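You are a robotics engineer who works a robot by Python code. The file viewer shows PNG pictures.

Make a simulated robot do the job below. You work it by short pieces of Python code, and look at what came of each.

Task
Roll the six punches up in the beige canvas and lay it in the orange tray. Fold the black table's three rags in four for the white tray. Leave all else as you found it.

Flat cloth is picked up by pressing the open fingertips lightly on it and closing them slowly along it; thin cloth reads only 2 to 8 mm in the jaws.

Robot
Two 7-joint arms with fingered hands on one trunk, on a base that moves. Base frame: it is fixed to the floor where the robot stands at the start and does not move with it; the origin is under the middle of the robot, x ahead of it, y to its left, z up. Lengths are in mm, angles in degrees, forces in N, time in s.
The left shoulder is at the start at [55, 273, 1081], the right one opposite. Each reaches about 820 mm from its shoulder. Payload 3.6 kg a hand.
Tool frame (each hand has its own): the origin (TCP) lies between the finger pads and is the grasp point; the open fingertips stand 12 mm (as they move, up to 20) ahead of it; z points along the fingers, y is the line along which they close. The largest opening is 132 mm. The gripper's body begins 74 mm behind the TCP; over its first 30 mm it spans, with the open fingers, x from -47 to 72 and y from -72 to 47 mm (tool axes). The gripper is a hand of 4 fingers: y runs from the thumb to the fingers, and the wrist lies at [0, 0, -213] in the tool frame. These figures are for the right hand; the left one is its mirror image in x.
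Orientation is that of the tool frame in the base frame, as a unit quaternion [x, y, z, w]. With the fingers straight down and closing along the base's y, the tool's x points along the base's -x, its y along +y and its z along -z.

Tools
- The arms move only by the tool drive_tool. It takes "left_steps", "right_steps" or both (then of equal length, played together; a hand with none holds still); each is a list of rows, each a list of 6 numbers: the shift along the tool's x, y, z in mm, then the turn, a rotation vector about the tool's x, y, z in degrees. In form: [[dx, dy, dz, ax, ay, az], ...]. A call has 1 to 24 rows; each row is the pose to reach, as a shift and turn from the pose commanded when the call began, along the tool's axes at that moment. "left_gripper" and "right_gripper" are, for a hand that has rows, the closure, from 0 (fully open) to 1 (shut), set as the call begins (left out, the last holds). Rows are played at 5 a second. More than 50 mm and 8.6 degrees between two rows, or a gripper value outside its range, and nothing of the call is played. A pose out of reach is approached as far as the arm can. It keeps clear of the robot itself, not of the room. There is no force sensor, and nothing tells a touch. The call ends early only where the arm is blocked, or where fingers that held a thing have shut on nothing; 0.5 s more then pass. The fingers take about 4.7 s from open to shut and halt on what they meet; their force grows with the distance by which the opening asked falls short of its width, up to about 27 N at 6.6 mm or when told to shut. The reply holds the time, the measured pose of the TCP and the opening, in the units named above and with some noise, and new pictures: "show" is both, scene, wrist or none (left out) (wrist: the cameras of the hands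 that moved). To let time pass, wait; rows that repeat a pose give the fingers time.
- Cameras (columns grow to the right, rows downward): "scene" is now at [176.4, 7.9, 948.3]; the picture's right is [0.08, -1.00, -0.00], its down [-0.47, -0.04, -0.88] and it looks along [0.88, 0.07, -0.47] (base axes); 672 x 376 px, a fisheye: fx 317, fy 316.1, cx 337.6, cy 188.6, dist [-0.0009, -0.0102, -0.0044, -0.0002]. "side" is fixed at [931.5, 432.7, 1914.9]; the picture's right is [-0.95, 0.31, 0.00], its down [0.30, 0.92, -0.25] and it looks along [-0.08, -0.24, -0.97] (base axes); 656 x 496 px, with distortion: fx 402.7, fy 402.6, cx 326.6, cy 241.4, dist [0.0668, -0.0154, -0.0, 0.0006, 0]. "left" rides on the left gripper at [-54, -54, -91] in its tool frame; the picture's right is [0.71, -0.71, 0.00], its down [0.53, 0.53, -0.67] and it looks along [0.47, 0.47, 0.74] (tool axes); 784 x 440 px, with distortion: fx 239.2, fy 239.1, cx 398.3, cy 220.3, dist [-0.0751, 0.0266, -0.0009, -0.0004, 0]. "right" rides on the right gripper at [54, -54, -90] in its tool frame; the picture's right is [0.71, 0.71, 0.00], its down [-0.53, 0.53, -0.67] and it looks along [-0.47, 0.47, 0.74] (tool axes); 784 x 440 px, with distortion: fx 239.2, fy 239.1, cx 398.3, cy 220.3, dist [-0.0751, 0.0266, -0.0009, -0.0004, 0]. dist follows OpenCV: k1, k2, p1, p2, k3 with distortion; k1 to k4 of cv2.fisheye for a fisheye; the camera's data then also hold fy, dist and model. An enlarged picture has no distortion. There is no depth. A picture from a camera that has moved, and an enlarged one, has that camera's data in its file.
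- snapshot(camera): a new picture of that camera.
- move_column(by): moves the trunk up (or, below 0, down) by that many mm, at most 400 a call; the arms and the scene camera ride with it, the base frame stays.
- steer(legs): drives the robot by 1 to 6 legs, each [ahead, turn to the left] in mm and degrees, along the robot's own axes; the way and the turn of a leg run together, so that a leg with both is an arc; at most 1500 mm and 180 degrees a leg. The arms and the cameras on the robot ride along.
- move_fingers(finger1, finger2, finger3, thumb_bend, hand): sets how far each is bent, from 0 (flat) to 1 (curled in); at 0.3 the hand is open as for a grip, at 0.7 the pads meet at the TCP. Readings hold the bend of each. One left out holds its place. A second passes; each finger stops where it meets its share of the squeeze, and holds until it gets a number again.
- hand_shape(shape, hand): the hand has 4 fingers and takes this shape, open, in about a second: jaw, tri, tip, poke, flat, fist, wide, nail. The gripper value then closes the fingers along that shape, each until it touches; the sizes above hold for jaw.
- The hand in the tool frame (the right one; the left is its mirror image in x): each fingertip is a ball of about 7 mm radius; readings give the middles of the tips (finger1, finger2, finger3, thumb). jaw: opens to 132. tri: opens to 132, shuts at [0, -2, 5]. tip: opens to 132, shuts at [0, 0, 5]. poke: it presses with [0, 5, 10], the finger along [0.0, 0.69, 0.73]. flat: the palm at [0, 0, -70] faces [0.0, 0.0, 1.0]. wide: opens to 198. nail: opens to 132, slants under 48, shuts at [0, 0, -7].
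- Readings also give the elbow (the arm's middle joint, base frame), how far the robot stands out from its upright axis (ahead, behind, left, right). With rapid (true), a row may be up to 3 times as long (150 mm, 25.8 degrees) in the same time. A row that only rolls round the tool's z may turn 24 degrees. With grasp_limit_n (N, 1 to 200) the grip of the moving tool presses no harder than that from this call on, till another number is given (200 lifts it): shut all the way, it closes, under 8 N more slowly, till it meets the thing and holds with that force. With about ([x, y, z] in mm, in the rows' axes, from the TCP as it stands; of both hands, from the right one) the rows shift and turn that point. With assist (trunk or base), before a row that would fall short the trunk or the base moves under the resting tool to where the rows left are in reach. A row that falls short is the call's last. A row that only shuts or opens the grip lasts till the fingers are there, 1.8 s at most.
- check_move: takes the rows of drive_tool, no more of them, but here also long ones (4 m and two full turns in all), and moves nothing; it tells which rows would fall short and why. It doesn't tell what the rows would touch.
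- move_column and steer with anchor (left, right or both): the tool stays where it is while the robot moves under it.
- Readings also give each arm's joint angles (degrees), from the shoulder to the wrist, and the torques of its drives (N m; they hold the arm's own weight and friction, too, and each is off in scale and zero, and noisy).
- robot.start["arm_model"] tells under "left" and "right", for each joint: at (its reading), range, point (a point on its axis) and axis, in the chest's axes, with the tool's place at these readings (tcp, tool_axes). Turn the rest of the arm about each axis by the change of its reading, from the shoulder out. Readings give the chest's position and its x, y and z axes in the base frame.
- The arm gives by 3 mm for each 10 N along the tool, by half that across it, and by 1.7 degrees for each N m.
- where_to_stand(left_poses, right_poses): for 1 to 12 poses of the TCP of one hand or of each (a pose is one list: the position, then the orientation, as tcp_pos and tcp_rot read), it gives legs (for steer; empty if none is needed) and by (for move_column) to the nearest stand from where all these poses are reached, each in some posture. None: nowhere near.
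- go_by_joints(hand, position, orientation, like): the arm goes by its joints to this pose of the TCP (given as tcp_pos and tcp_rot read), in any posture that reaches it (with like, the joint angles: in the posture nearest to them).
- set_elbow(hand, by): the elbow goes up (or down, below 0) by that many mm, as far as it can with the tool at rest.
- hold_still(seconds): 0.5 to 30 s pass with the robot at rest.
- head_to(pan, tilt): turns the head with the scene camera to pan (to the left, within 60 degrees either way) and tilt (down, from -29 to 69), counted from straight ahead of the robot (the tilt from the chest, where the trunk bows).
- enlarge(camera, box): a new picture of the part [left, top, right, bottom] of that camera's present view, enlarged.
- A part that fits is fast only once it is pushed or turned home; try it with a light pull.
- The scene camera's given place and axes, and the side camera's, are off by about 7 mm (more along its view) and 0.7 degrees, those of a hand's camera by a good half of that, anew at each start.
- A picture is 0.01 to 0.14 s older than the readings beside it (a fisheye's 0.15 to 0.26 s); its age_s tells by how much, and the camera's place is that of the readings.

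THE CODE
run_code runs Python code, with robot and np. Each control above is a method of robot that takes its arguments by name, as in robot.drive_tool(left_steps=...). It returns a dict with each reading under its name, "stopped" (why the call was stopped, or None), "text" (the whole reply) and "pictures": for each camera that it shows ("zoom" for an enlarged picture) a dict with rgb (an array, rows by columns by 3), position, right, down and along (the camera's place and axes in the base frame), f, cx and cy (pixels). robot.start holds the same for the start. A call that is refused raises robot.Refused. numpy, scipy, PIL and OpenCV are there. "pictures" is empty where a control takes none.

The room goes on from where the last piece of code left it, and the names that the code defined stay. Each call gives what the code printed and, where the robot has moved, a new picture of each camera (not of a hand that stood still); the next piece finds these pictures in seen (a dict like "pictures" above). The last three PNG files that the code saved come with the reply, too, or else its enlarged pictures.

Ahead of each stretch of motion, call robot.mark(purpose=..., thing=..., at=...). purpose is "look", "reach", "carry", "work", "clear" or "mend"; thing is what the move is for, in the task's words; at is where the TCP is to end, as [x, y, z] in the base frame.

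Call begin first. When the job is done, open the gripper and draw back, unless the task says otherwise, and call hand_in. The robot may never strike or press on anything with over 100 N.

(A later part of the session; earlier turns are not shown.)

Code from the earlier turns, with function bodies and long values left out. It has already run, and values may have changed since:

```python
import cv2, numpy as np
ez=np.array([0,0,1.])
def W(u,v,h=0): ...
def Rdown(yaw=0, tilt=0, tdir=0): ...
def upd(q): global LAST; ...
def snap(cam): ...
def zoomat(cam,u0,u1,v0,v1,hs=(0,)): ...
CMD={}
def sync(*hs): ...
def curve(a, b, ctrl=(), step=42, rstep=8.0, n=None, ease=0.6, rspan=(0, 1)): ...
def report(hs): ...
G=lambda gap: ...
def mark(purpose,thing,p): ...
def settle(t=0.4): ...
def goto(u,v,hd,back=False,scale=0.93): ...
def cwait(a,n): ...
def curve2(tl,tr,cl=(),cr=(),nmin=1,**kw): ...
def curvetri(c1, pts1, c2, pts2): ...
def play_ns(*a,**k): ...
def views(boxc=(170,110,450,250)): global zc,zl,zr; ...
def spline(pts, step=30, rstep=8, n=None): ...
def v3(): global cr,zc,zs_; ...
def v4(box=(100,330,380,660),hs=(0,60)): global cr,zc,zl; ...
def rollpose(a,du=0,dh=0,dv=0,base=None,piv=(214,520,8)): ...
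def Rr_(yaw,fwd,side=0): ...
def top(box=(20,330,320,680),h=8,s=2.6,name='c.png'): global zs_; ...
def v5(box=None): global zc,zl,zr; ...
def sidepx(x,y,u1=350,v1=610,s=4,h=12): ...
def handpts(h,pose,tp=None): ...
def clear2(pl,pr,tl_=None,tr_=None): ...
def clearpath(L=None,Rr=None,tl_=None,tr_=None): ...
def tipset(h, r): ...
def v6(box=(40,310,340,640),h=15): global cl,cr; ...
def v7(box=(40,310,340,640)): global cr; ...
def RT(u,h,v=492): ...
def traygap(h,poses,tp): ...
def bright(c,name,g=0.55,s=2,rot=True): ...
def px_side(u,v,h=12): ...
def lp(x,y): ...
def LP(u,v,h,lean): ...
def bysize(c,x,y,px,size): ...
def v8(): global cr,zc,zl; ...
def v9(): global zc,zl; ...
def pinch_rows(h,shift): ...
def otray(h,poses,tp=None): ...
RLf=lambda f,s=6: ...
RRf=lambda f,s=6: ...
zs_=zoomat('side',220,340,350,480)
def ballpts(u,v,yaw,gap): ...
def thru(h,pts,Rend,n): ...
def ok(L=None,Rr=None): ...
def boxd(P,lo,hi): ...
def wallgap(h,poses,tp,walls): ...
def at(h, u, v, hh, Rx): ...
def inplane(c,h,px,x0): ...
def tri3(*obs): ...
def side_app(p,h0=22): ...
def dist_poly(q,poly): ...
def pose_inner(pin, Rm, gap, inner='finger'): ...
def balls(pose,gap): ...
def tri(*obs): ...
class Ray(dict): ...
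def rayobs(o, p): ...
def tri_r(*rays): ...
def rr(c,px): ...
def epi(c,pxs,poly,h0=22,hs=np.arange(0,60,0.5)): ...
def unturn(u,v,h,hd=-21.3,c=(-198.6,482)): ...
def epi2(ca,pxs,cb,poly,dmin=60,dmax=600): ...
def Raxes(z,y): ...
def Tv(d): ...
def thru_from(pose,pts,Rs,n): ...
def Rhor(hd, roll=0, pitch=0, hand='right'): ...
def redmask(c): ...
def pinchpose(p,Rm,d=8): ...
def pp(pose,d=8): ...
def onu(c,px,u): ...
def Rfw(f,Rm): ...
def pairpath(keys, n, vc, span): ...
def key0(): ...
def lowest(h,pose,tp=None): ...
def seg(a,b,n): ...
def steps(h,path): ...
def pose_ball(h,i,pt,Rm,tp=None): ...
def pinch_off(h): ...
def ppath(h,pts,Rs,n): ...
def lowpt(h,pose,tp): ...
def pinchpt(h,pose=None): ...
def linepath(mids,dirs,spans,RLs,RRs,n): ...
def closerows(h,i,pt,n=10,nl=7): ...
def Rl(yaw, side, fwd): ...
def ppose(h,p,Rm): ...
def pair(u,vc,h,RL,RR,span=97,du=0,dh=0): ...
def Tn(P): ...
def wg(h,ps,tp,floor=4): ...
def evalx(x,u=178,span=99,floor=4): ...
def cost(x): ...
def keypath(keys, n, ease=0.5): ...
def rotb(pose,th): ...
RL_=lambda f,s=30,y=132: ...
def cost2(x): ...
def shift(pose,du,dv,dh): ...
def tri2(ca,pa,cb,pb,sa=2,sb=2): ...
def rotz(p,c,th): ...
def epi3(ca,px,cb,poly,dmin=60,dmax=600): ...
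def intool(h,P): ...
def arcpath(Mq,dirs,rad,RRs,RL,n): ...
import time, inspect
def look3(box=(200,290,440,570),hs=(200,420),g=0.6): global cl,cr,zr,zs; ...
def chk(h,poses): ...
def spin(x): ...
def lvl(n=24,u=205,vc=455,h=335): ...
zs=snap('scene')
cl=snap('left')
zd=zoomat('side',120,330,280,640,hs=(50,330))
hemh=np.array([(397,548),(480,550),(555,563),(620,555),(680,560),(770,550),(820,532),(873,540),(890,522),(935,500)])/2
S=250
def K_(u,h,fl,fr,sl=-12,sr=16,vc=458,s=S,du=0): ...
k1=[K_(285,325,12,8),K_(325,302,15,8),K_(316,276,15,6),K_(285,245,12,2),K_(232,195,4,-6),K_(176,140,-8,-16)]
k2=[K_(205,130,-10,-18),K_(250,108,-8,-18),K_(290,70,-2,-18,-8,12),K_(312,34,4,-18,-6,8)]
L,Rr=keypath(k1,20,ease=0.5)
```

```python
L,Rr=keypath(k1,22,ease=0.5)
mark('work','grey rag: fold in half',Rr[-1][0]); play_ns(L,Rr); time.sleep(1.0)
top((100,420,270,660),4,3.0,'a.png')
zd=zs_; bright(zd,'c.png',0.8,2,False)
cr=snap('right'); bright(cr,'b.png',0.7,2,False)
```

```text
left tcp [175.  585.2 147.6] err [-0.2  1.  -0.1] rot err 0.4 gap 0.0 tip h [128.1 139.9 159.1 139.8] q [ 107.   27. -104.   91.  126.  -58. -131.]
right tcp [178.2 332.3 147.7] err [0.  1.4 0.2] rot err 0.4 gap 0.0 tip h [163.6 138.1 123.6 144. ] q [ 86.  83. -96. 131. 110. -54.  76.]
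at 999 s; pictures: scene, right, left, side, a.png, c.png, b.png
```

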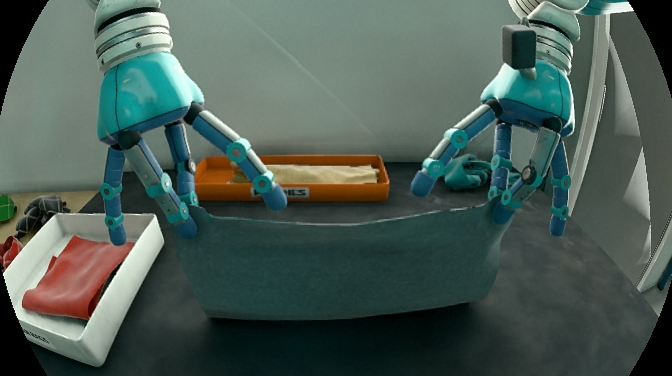

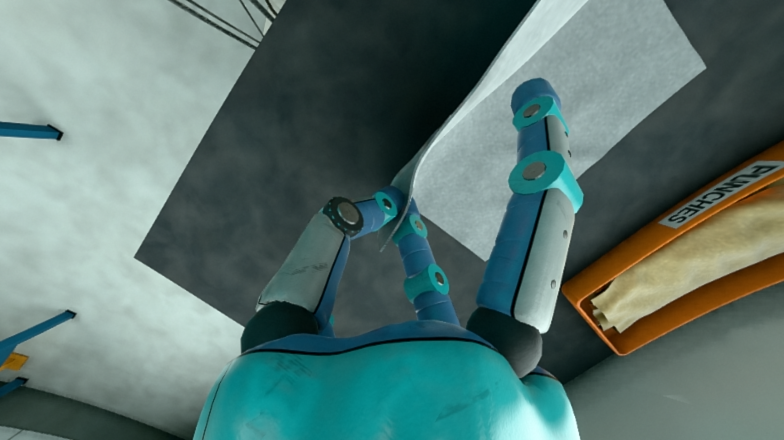

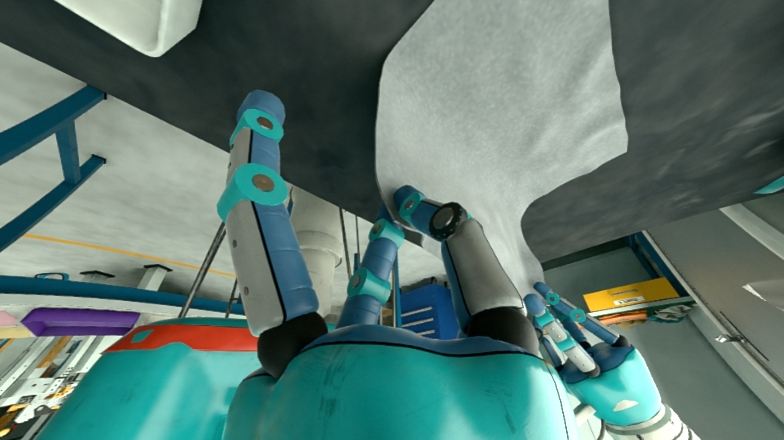

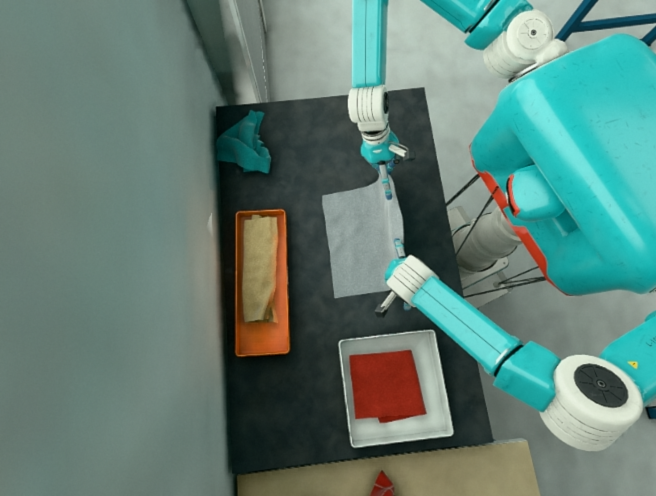

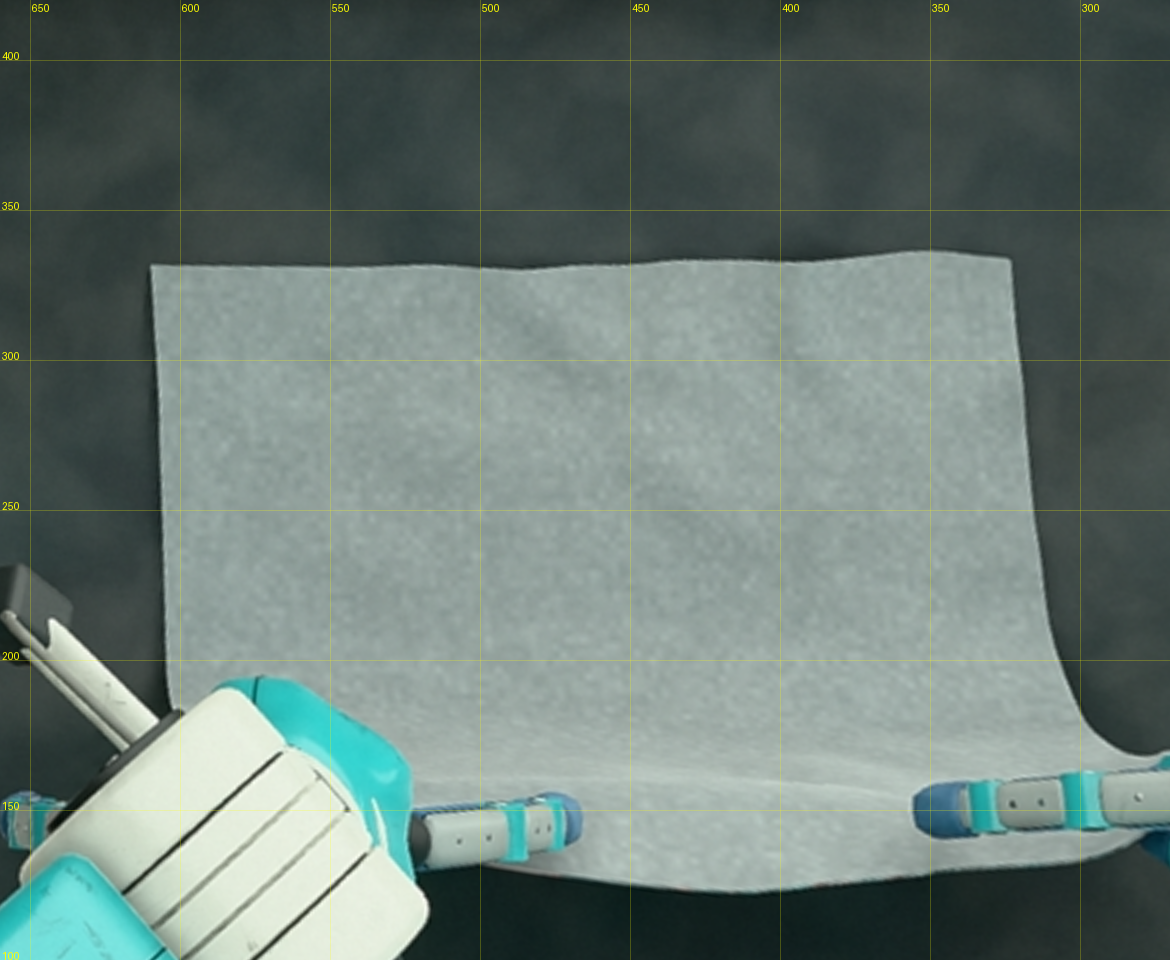

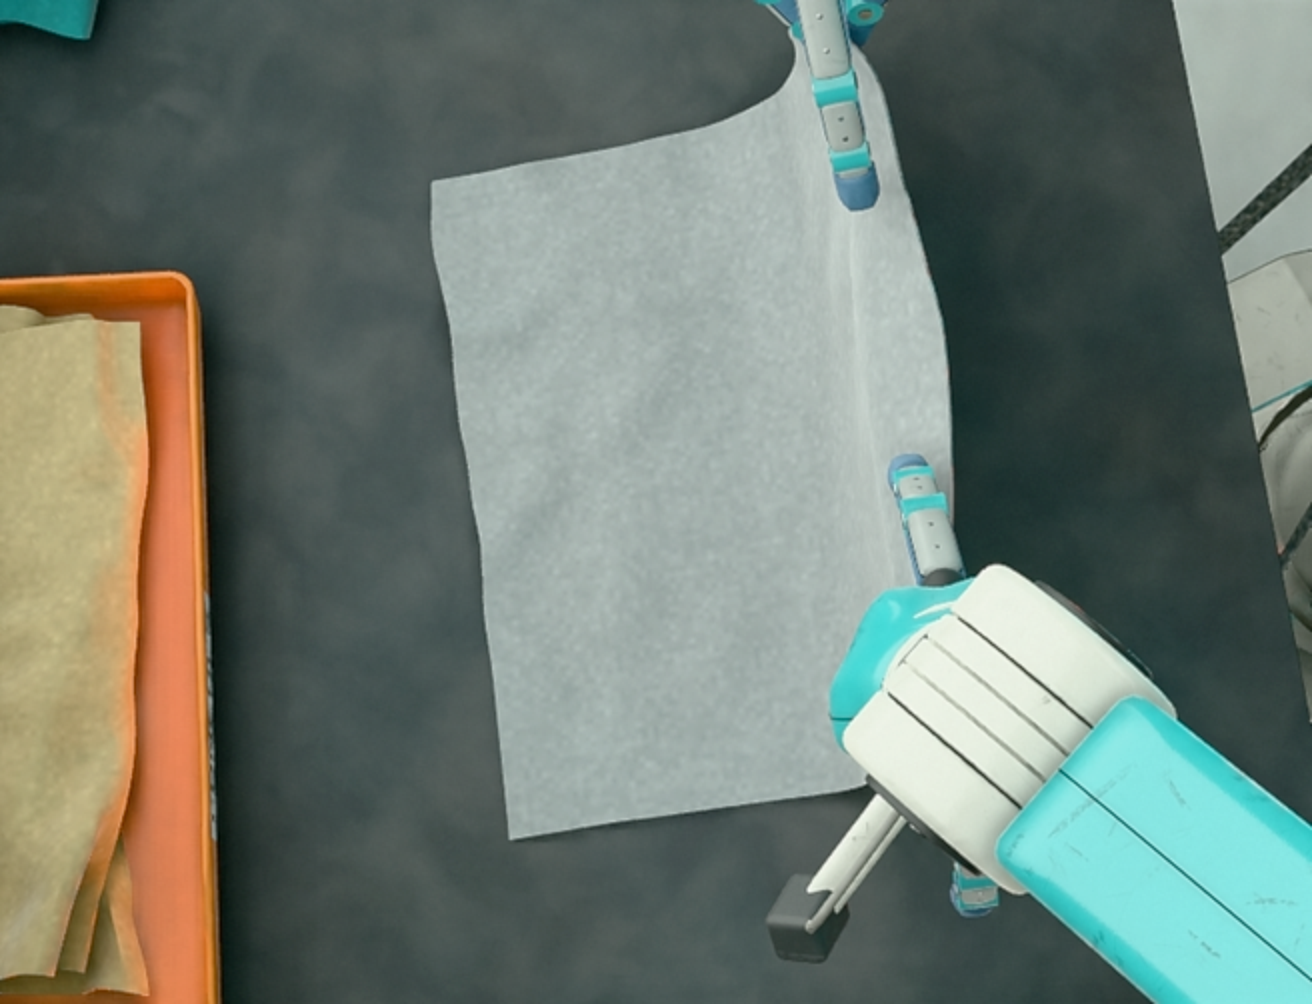

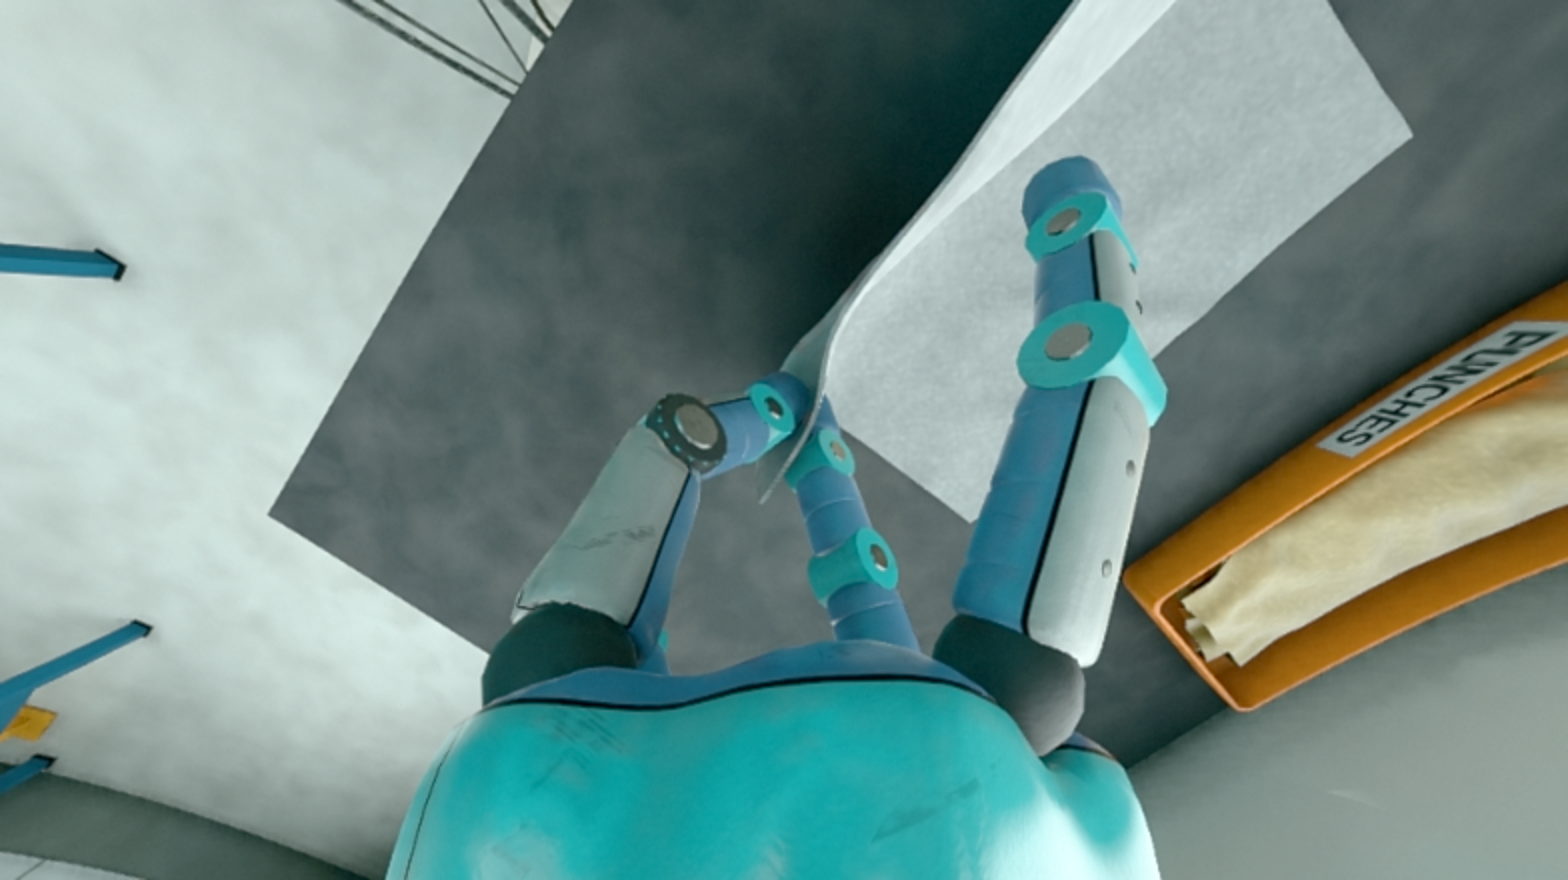

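```python
k2=[K_(205,133,-12,-20,-15,19,459,251),K_(245,112,-12,-24,-16,20,460,252),K_(282,76,-6,-26,-15,18,461,252),K_(300,45,-2,-26,-13,15,462,252)]
L,Rr=keypath(k2,11,ease=0.6); s=ok(L,Rr); print(s[:200],lowest('left',L[-1],tipset('left',[95,23,95,23])),lowest('right',Rr[-1],tipset('right',[95,23,95,23])),wg('left',L[-1],tipset('left',[95,23,95,23]),0))
if s.startswith('every'):
    mark('work','grey rag: fold in half',Rr[-1][0]); play_ns(L,Rr); time.sleep(1.0)
    top((130,400,270,660),15,3.0,'a.png')
    zs=zoomat('scene',150,340,290,630,hs=(0,80)); bright(zs,'b.png',0.6,2,False)
    cr=snap('right'); bright(cr,'c.png',0.7,2,False)
```

```text
every row is in reach
left fingertips at the last pose, as now bent (base frame): [[848.0, 395.0, 878.0], [831.0, 323.0, 891.0], [819.0, 251.0, 911.0], [839.0, 322.0, 891.0]]
right fingertips at the l [39. 48. 82. 46.] [81. 36. 37. 56.] 19.702879896380523
left tcp [298.8 590.1  51.9] err [ 0.4  0.8 -0.7] rot err 0.4 gap 0.0 tip h [31.  43.9 64.8 44.7] q [  92.    7. -104.   45.  125.  -62. -154.]
right tcp [302.4 336.1  51.3] err [ 0.2  1.6 -0.1] rot err 0.4 gap 0.0 tip h [64.8 41.7 29.9 48.2] q [ 74.  63. -95.  86. 126. -65.  46.]
at 1002 s; pictures: scene, right, left, side, a.png, b.png, c.png
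```

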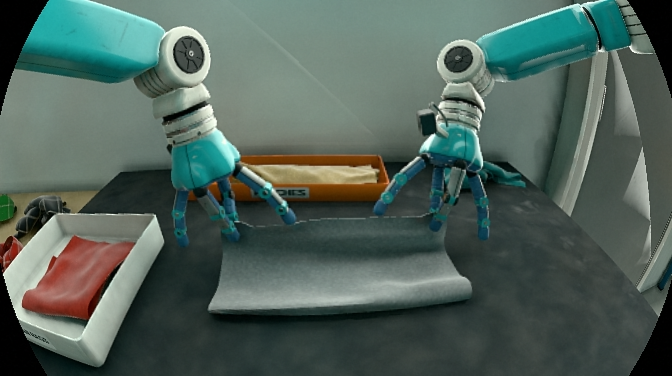

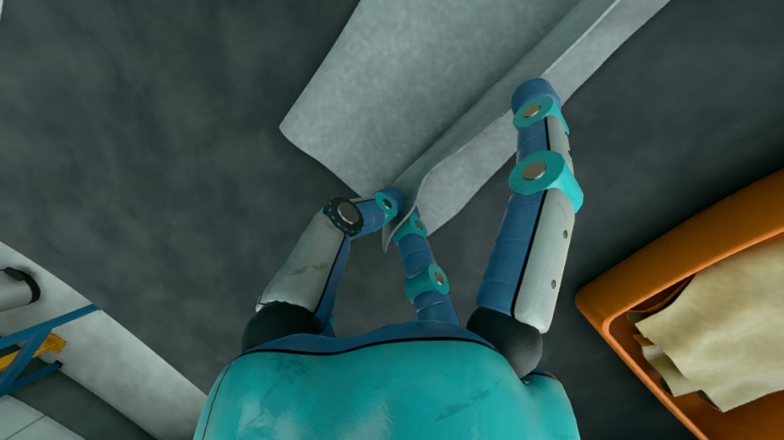

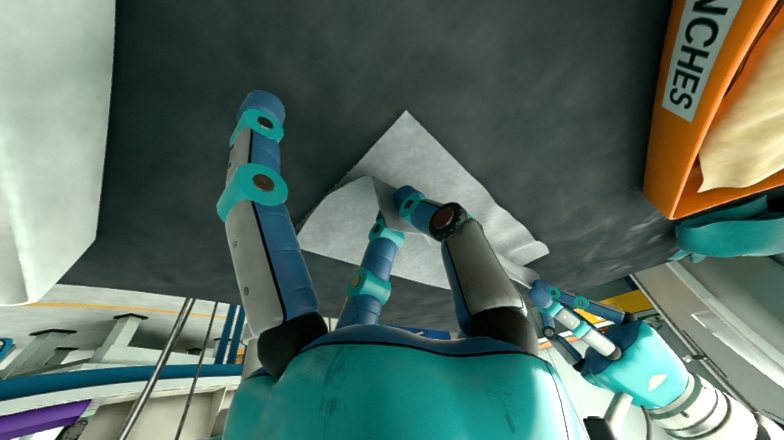

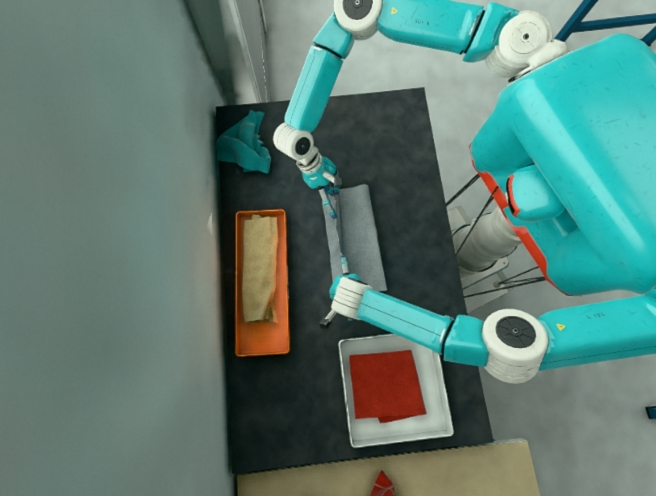

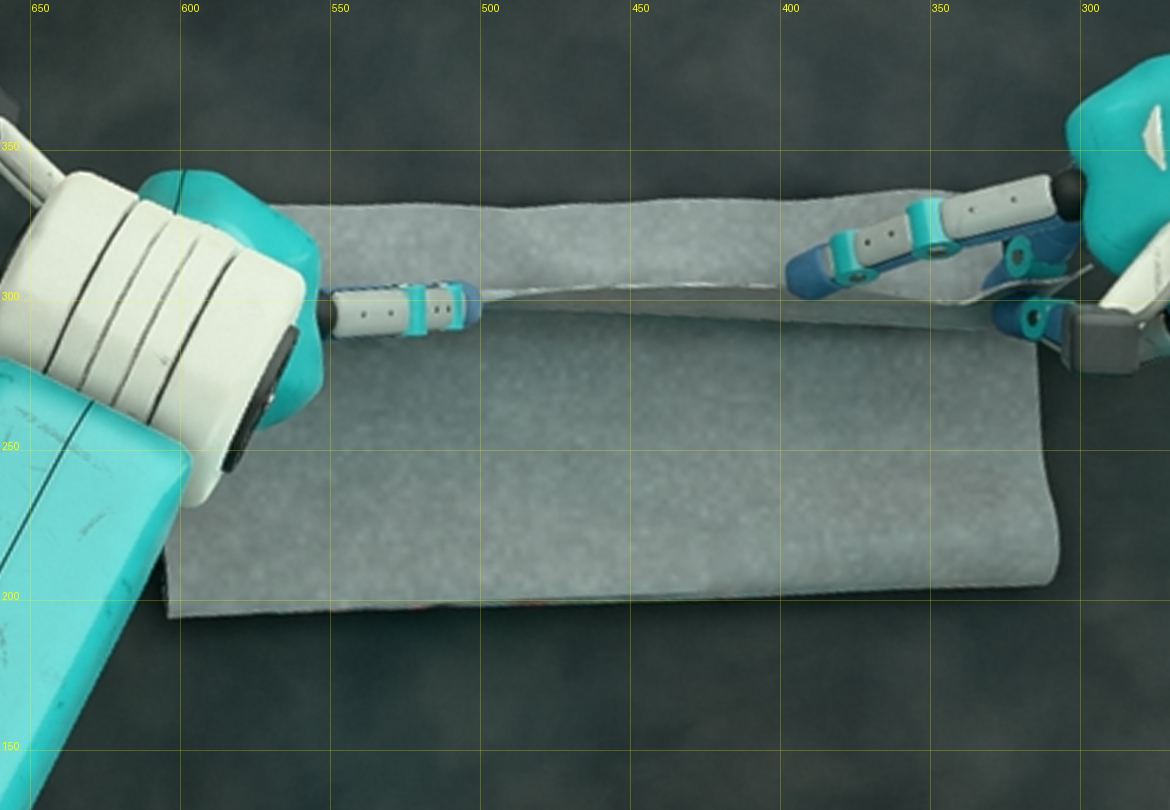

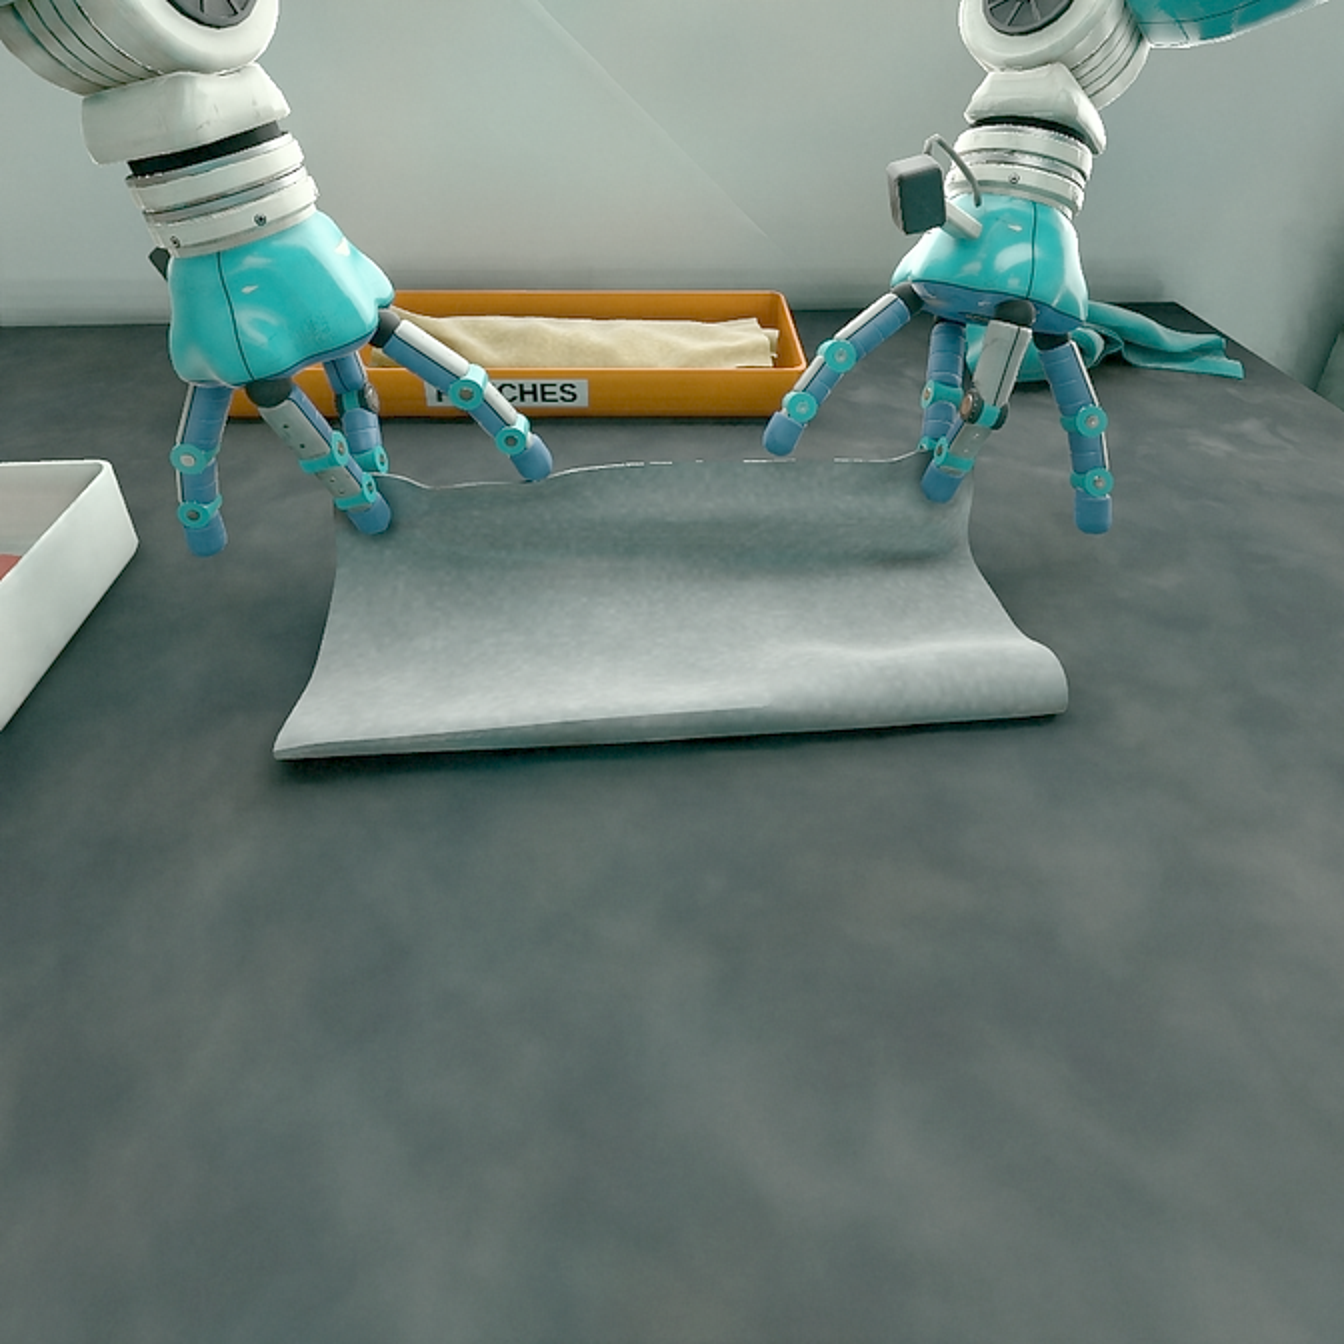

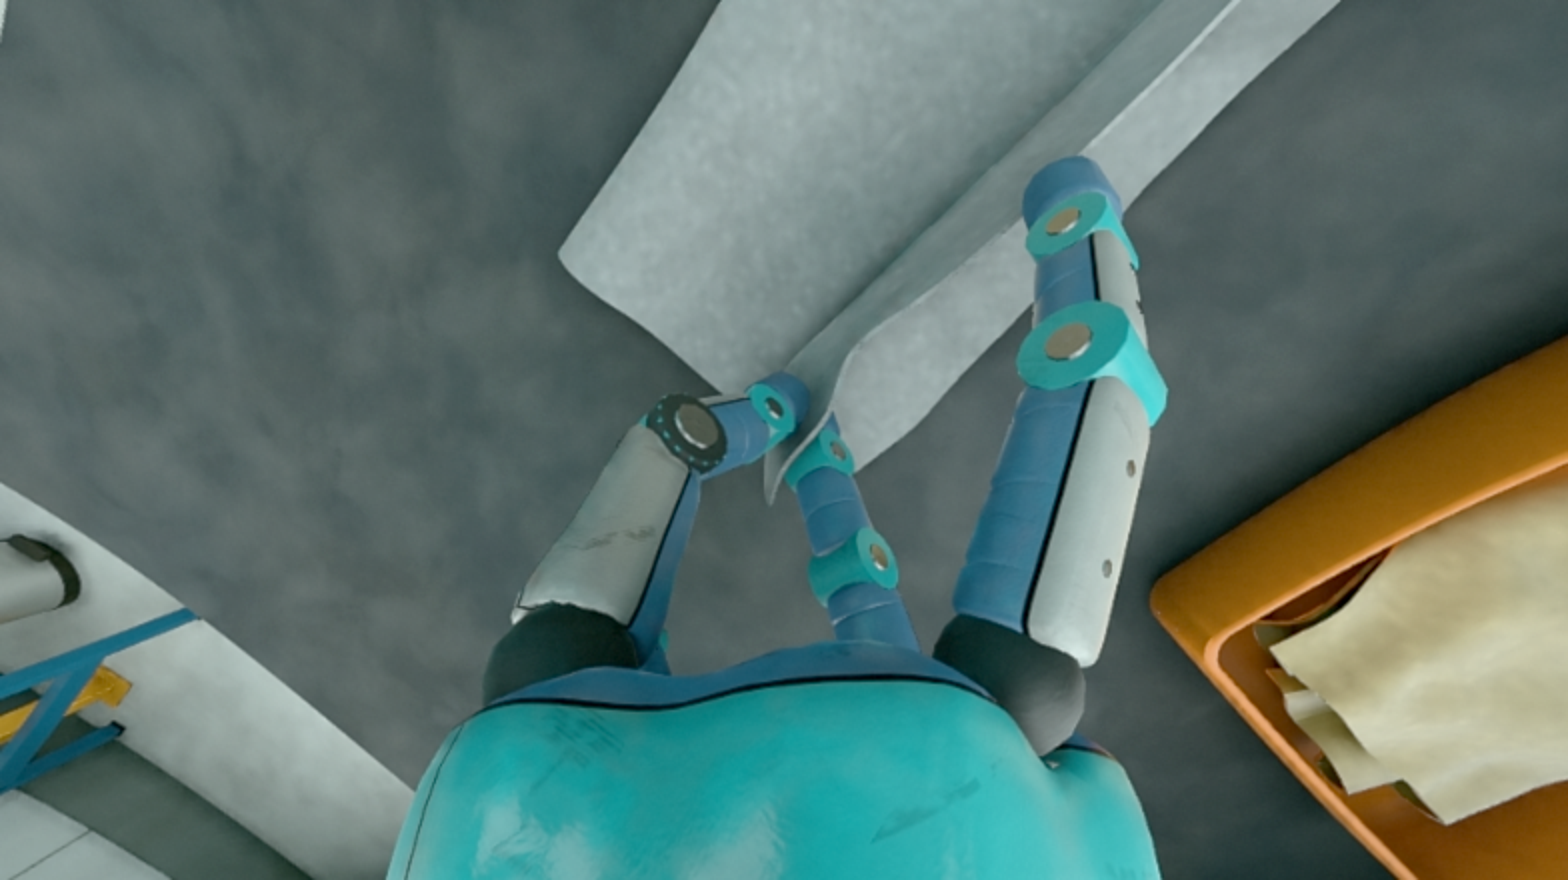

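```python
tp28=tipset('left',[95,21,95,21])
up=shift(CMD['left'],10,0,80)
for side,fwd in ((8,3),(0,3),(-8,3),(-15,3)):
    Rq=Rl(180,side,fwd); ps=pose_ball('left',1,(214,297,13),Rq,tp28); mid=(W(250,470,130),Rl(135,-10,5))
    print(side,fwd,lowest('left',ps,tp28),chk('left',[up,mid,shift(ps,0,0,50),ps])[:220])
tpr=tipset('right',[95,26,95,26])
for hd in (100,112,122):
    Rg=Rhor(hd,-90,33); ps=pose_ball('right',1,(312,338,12),Rg,tpr)
    print(hd,lowest('right',ps,tpr),chk('right',[shift(CMD['right'],15,0,70),shift(ps,20,-90,60),ps])[:200])
print(robot.where_to_stand(left_poses=[list(pose_ball('left',1,(214,297,13),Rl(180,10,3),tp28)[0])+list(Rl(180,10,3).as_quat())],right_poses=[list(ps[0])+list(Rg.as_quat())])['text'][:400])
```

```text
8 3 [25. 13. 35. 19.] left hand would fall short: row 3, 4 (row 3: the arm would meet the robot's body; short by 129.0 mm and 37.0 degrees; no clear posture reaches the last pose from here; with assist the robot looks for a place from which t
0 3 [22. 13. 32. 13.] left hand would fall short: row 3, 4 (row 3: the arm would meet the robot's body; short by 124.0 mm and 34.0 degrees; no clear posture reaches the last pose from here; with assist the robot looks for a place from which t
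-8 3 [19. 13. 29.  7.] left hand would fall short: row 3, 4 (row 3: the arm would meet the robot's body; short by 117.0 mm and 31.0 degrees; no clear posture reaches the last pose from here; with assist the robot looks for a place from which t
-15 3 [16. 13. 26.  2.] left hand would fall short: row 3, 4 (row 3: the arm would meet the robot's body; short by 110.0 mm and 30.0 degrees; no clear posture reaches the last pose from here; with assist the robot looks for a place from which t
100 [42. 12. 42. 56.] every row is in reach
112 [42. 12. 42. 56.] every row is in reach
122 [42. 12. 42. 56.] every row is in reach
legs: [[0.0, -90.0], [75.0, 0.0], [0.0, 75.0]]
by: -200.0
at 1002 s; pictures: scene, side
```

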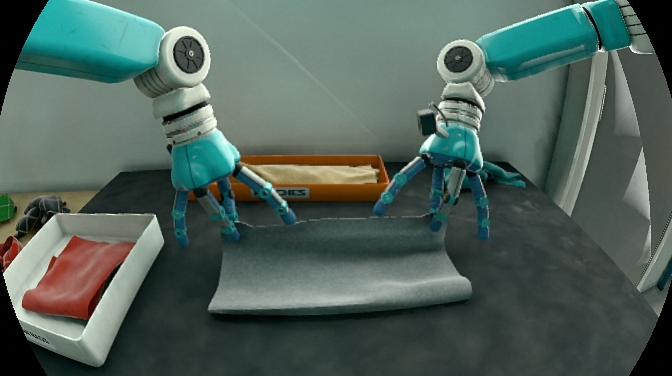

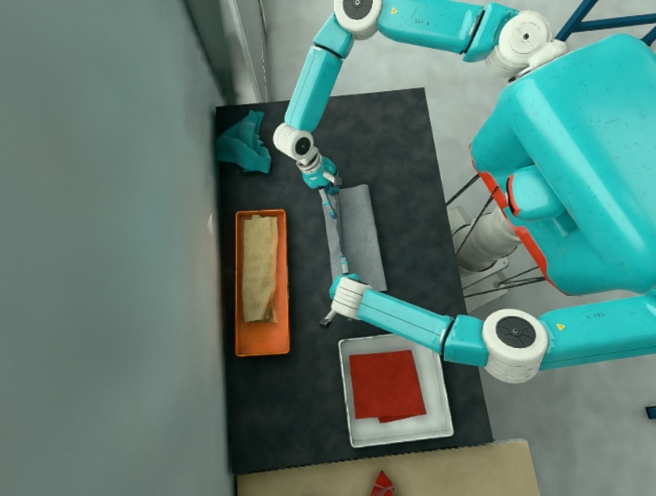

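```python
tp32=tipset('left',[95,23,95,23])
d0=[(0,0,0),(2,0,0),(7,0,1),(13,0,5),(18,0,14),(21,0,30)]
L0=[shift(CMD['left'],*d) for d in d0]; R0=[shift(CMD['right'],*d) for d in d0]
tl=(W(305,690,135),Rdown(165,35,-85)); tr=(W(225,480,110),Rl(0,0,3))
L1=curve(L0[-1],tl,ctrl=[L0[-1][0]+ez*55],n=16,ease=0.3,rspan=(0.15,1)); R1=curve(R0[-1],tr,ctrl=[R0[-1][0]+ez*60],n=16,ease=0.3,rspan=(0.1,1))
L=L0+L1; Rr=R0+R1; s=ok(L,Rr); print(s[:300],steps('left',L),steps('right',Rr),min(clearpath(L,Rr)),min(wg('left',p,tp32,0) for p in L))
if s.startswith('every') and steps('left',L)[1]<8.6 and steps('right',Rr)[1]<8.6:
    mark('clear','grey rag',tr[0]); play_ns(L,Rr,gl=G(36),gr=G(36)); time.sleep(0.8)
    top((150,390,280,660),6,3.2,'a.png')
    zs=zoomat('scene',180,350,520,640,hs=(0,50)); bright(zs,'b.png',0.6,2,False)
    cl=snap('left'); bright(cl,'c.png',0.7,2,False)
```

```text
every row is in reach
left fingertips at the last pose, as now bent (base frame): [[792.0, 448.0, 963.0], [859.0, 415.0, 976.0], [928.0, 390.0, 993.0], [862.0, 422.0, 972.0]]
right fingertips at the last pose, as now bent (base frame): [[666.0, 248.0, 949.0], [740.0, 236.0, 948.0], [814.0, 216.0, 95 (np.float64(20.7), np.float64(5.3)) (np.float64(23.1), np.float64(6.7)) 85 19.702879896380523
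left tcp [305.1 690.8 135.5] err [0.1 0.8 0.5] rot err 0.3 gap 36.8 tip h [123.  144.9 161.6 118.5] q [ 88.  32. -94.  57. 140. -62. -99.]
right tcp [224.8 481.4 111.1] err [-0.2  1.4  1.1] rot err 0.3 gap 37.6 tip h [112.6 106.1 126.6 106.5] q [ 94.  43. -96. 110.  89. -68.  16.]
at 1007 s; pictures: scene, right, left, side, a.png, b.png, c.png
```

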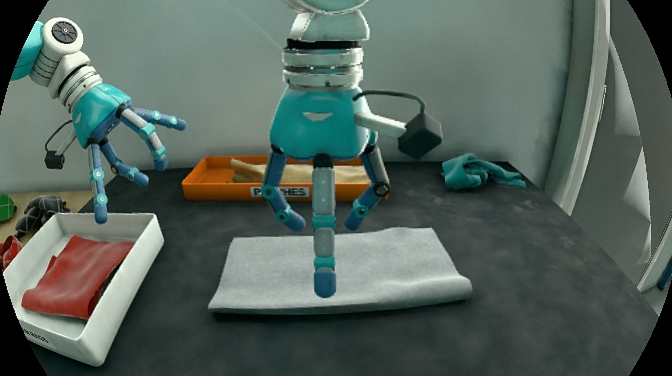

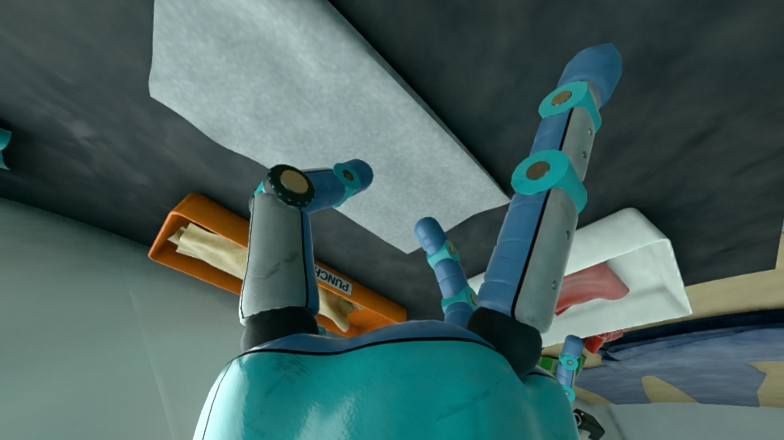

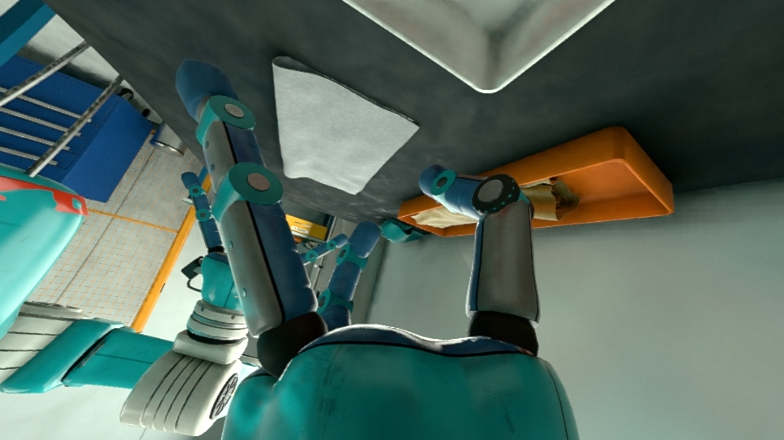

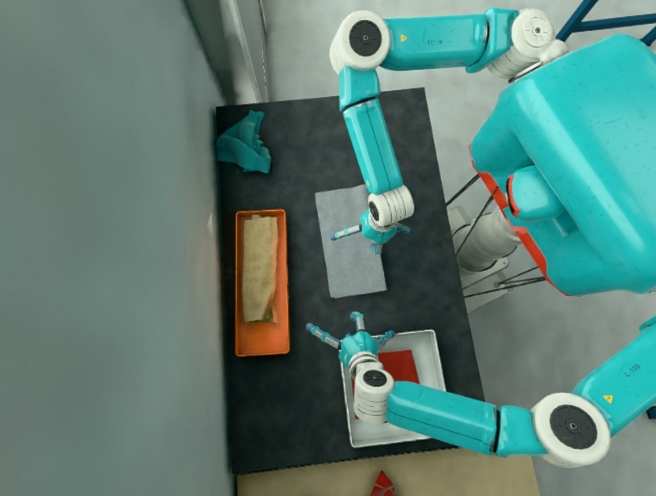

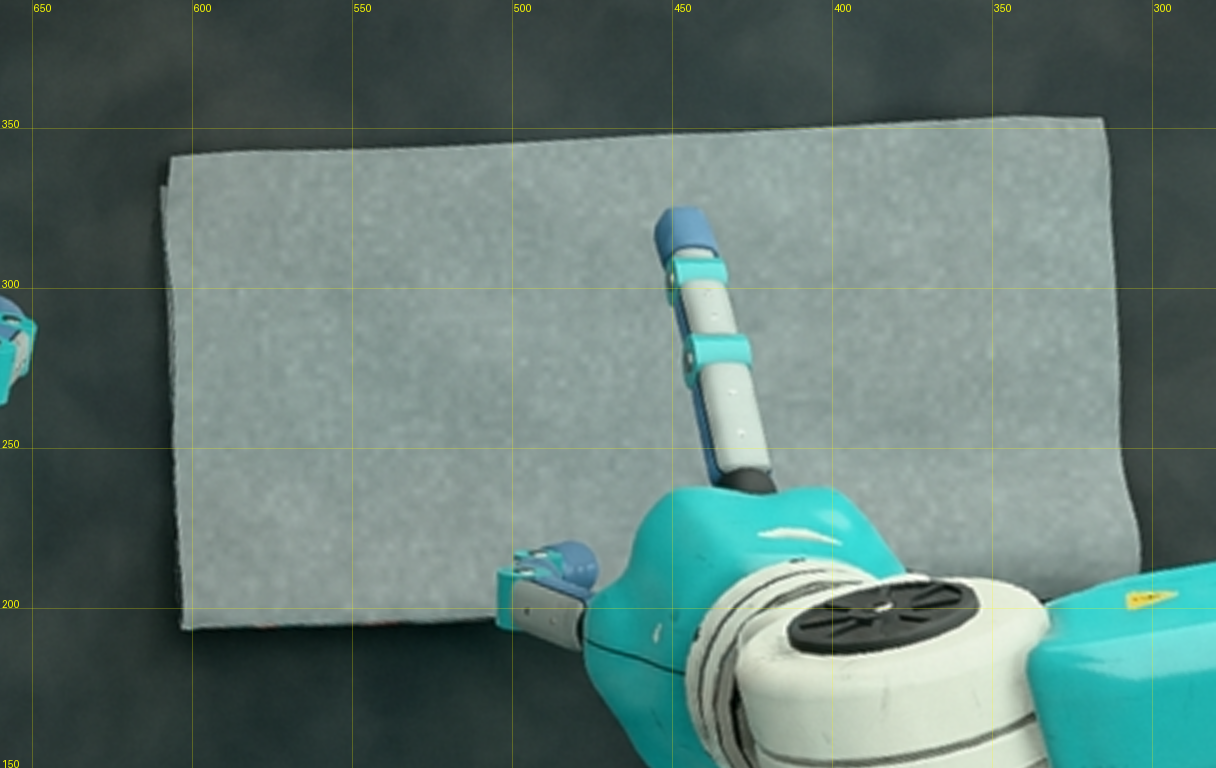

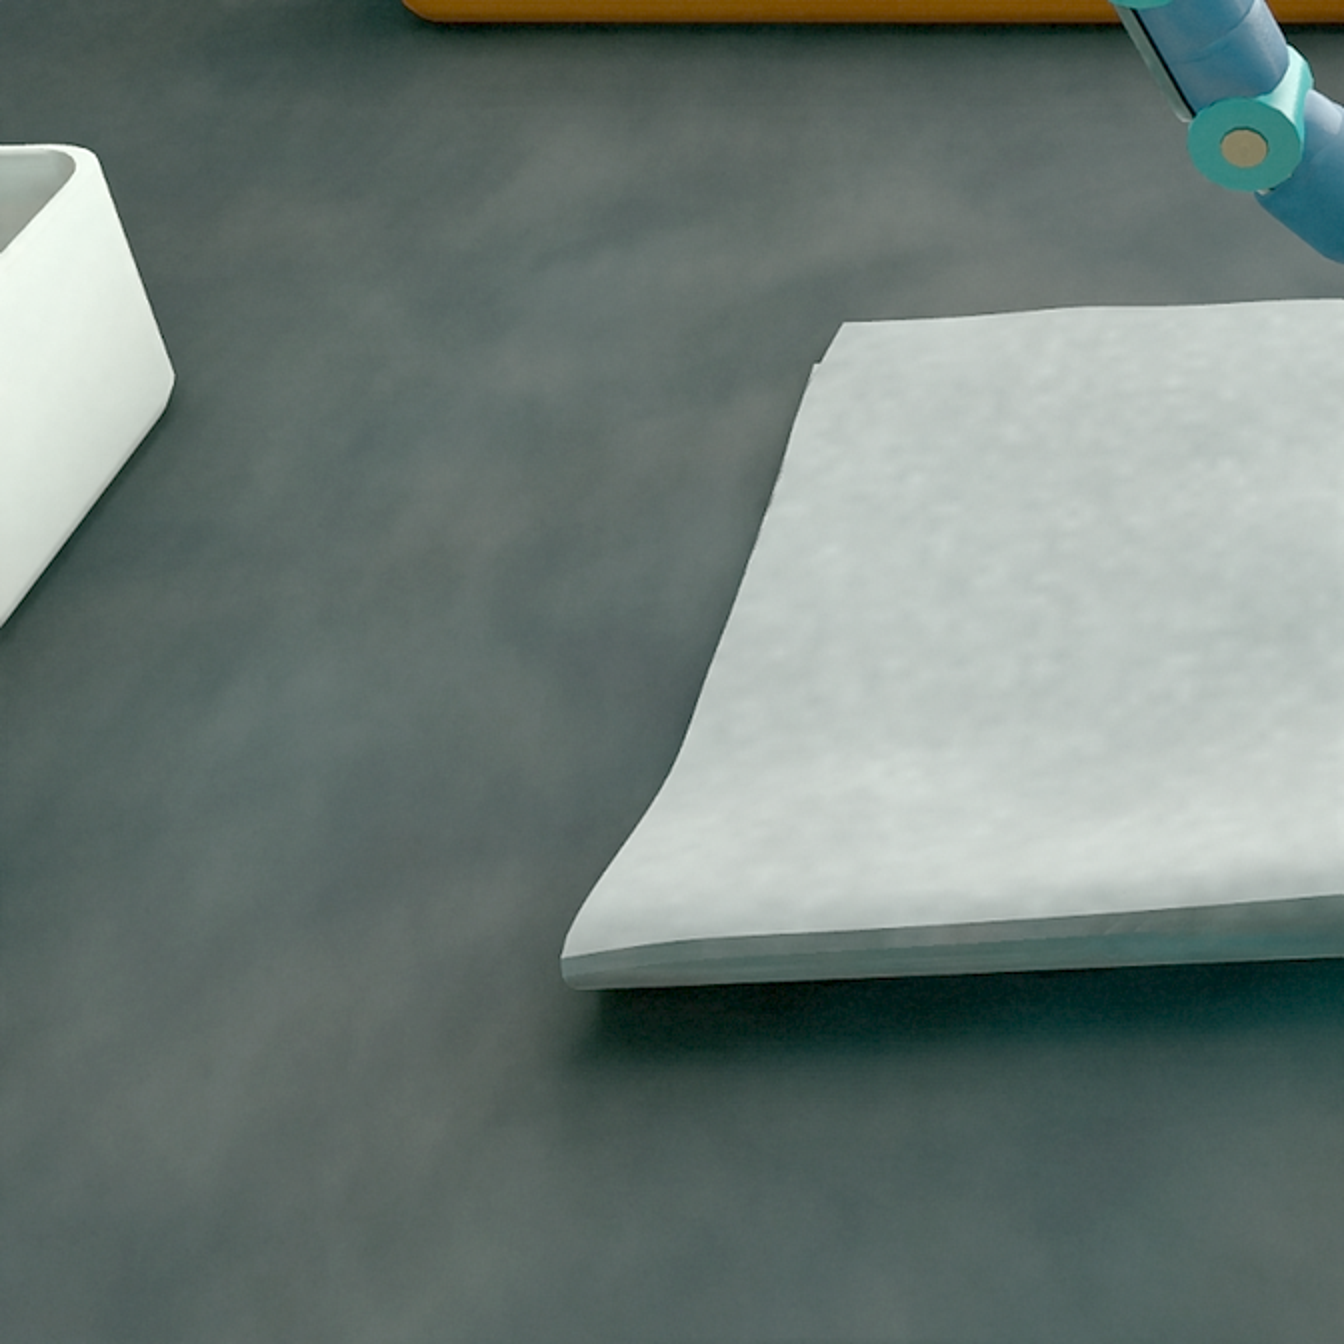

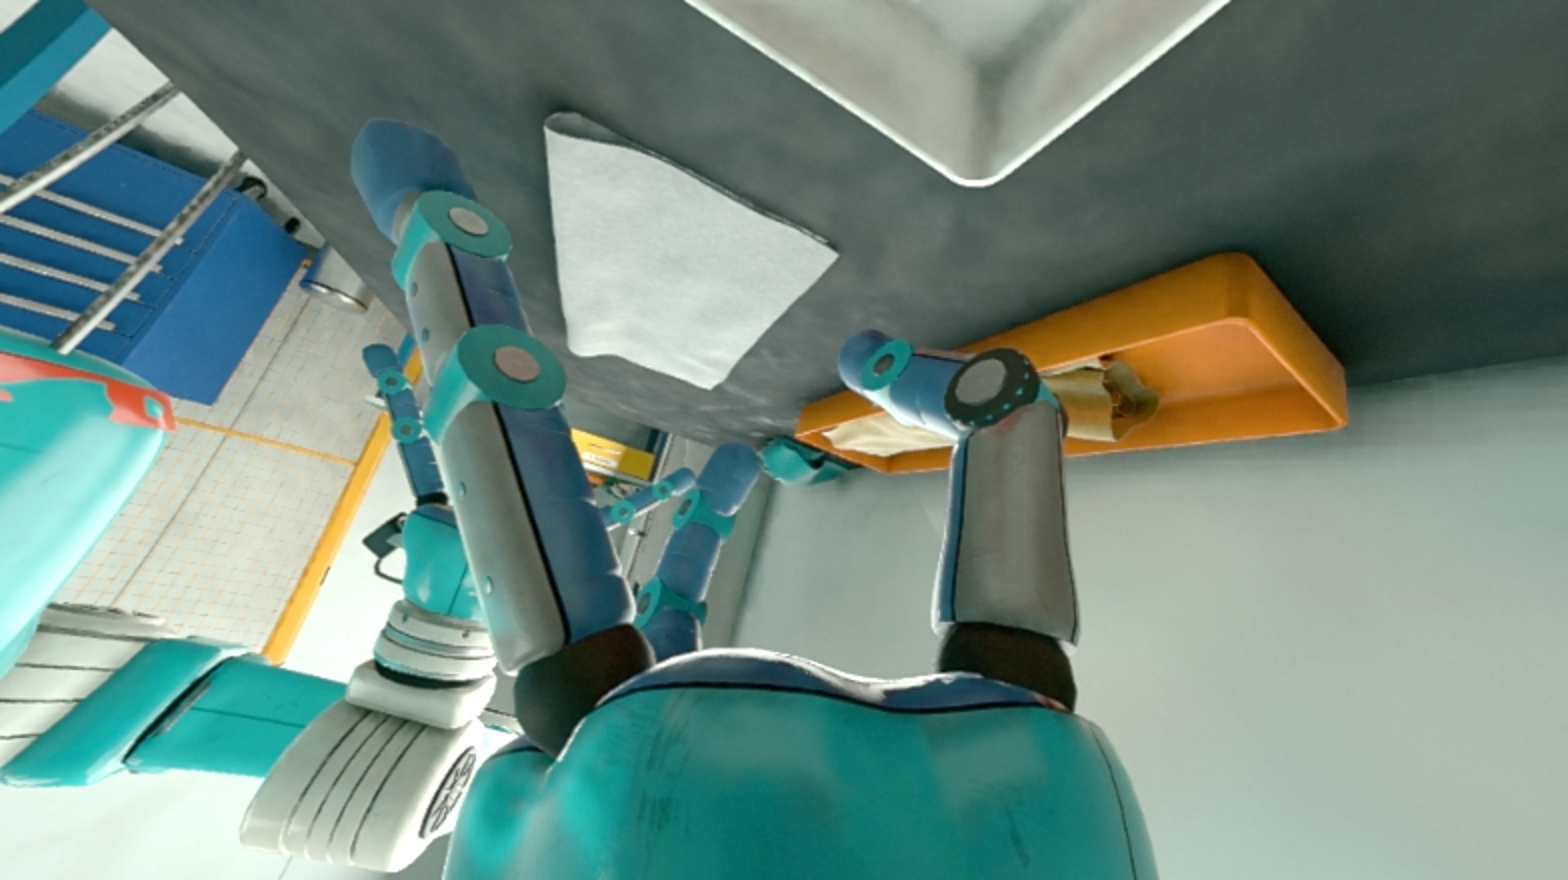

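```python
import time
top((120,420,250,760),h=5,s=2.2,name='a.png')
cL=snap('left');cR=snap('right')
bright(cL,'b.png',0.6,2,False);bright(cR,'c.png',0.6,2,False)
report(['left','right'])
```

```text
left tcp [305.1 690.8 135.5] err [0.1 0.8 0.5] rot err 0.3 gap 36.8 tip h [123.  144.9 161.6 118.5] q [ 88.  32. -94.  57. 140. -62. -99.]
right tcp [224.8 481.4 111.1] err [-0.2  1.4  1.1] rot err 0.3 gap 37.6 tip h [112.6 106.1 126.6 106.5] q [ 94.  43. -96. 110.  89. -68.  16.]
at 1007 s; pictures: a.png, b.png, c.png
```

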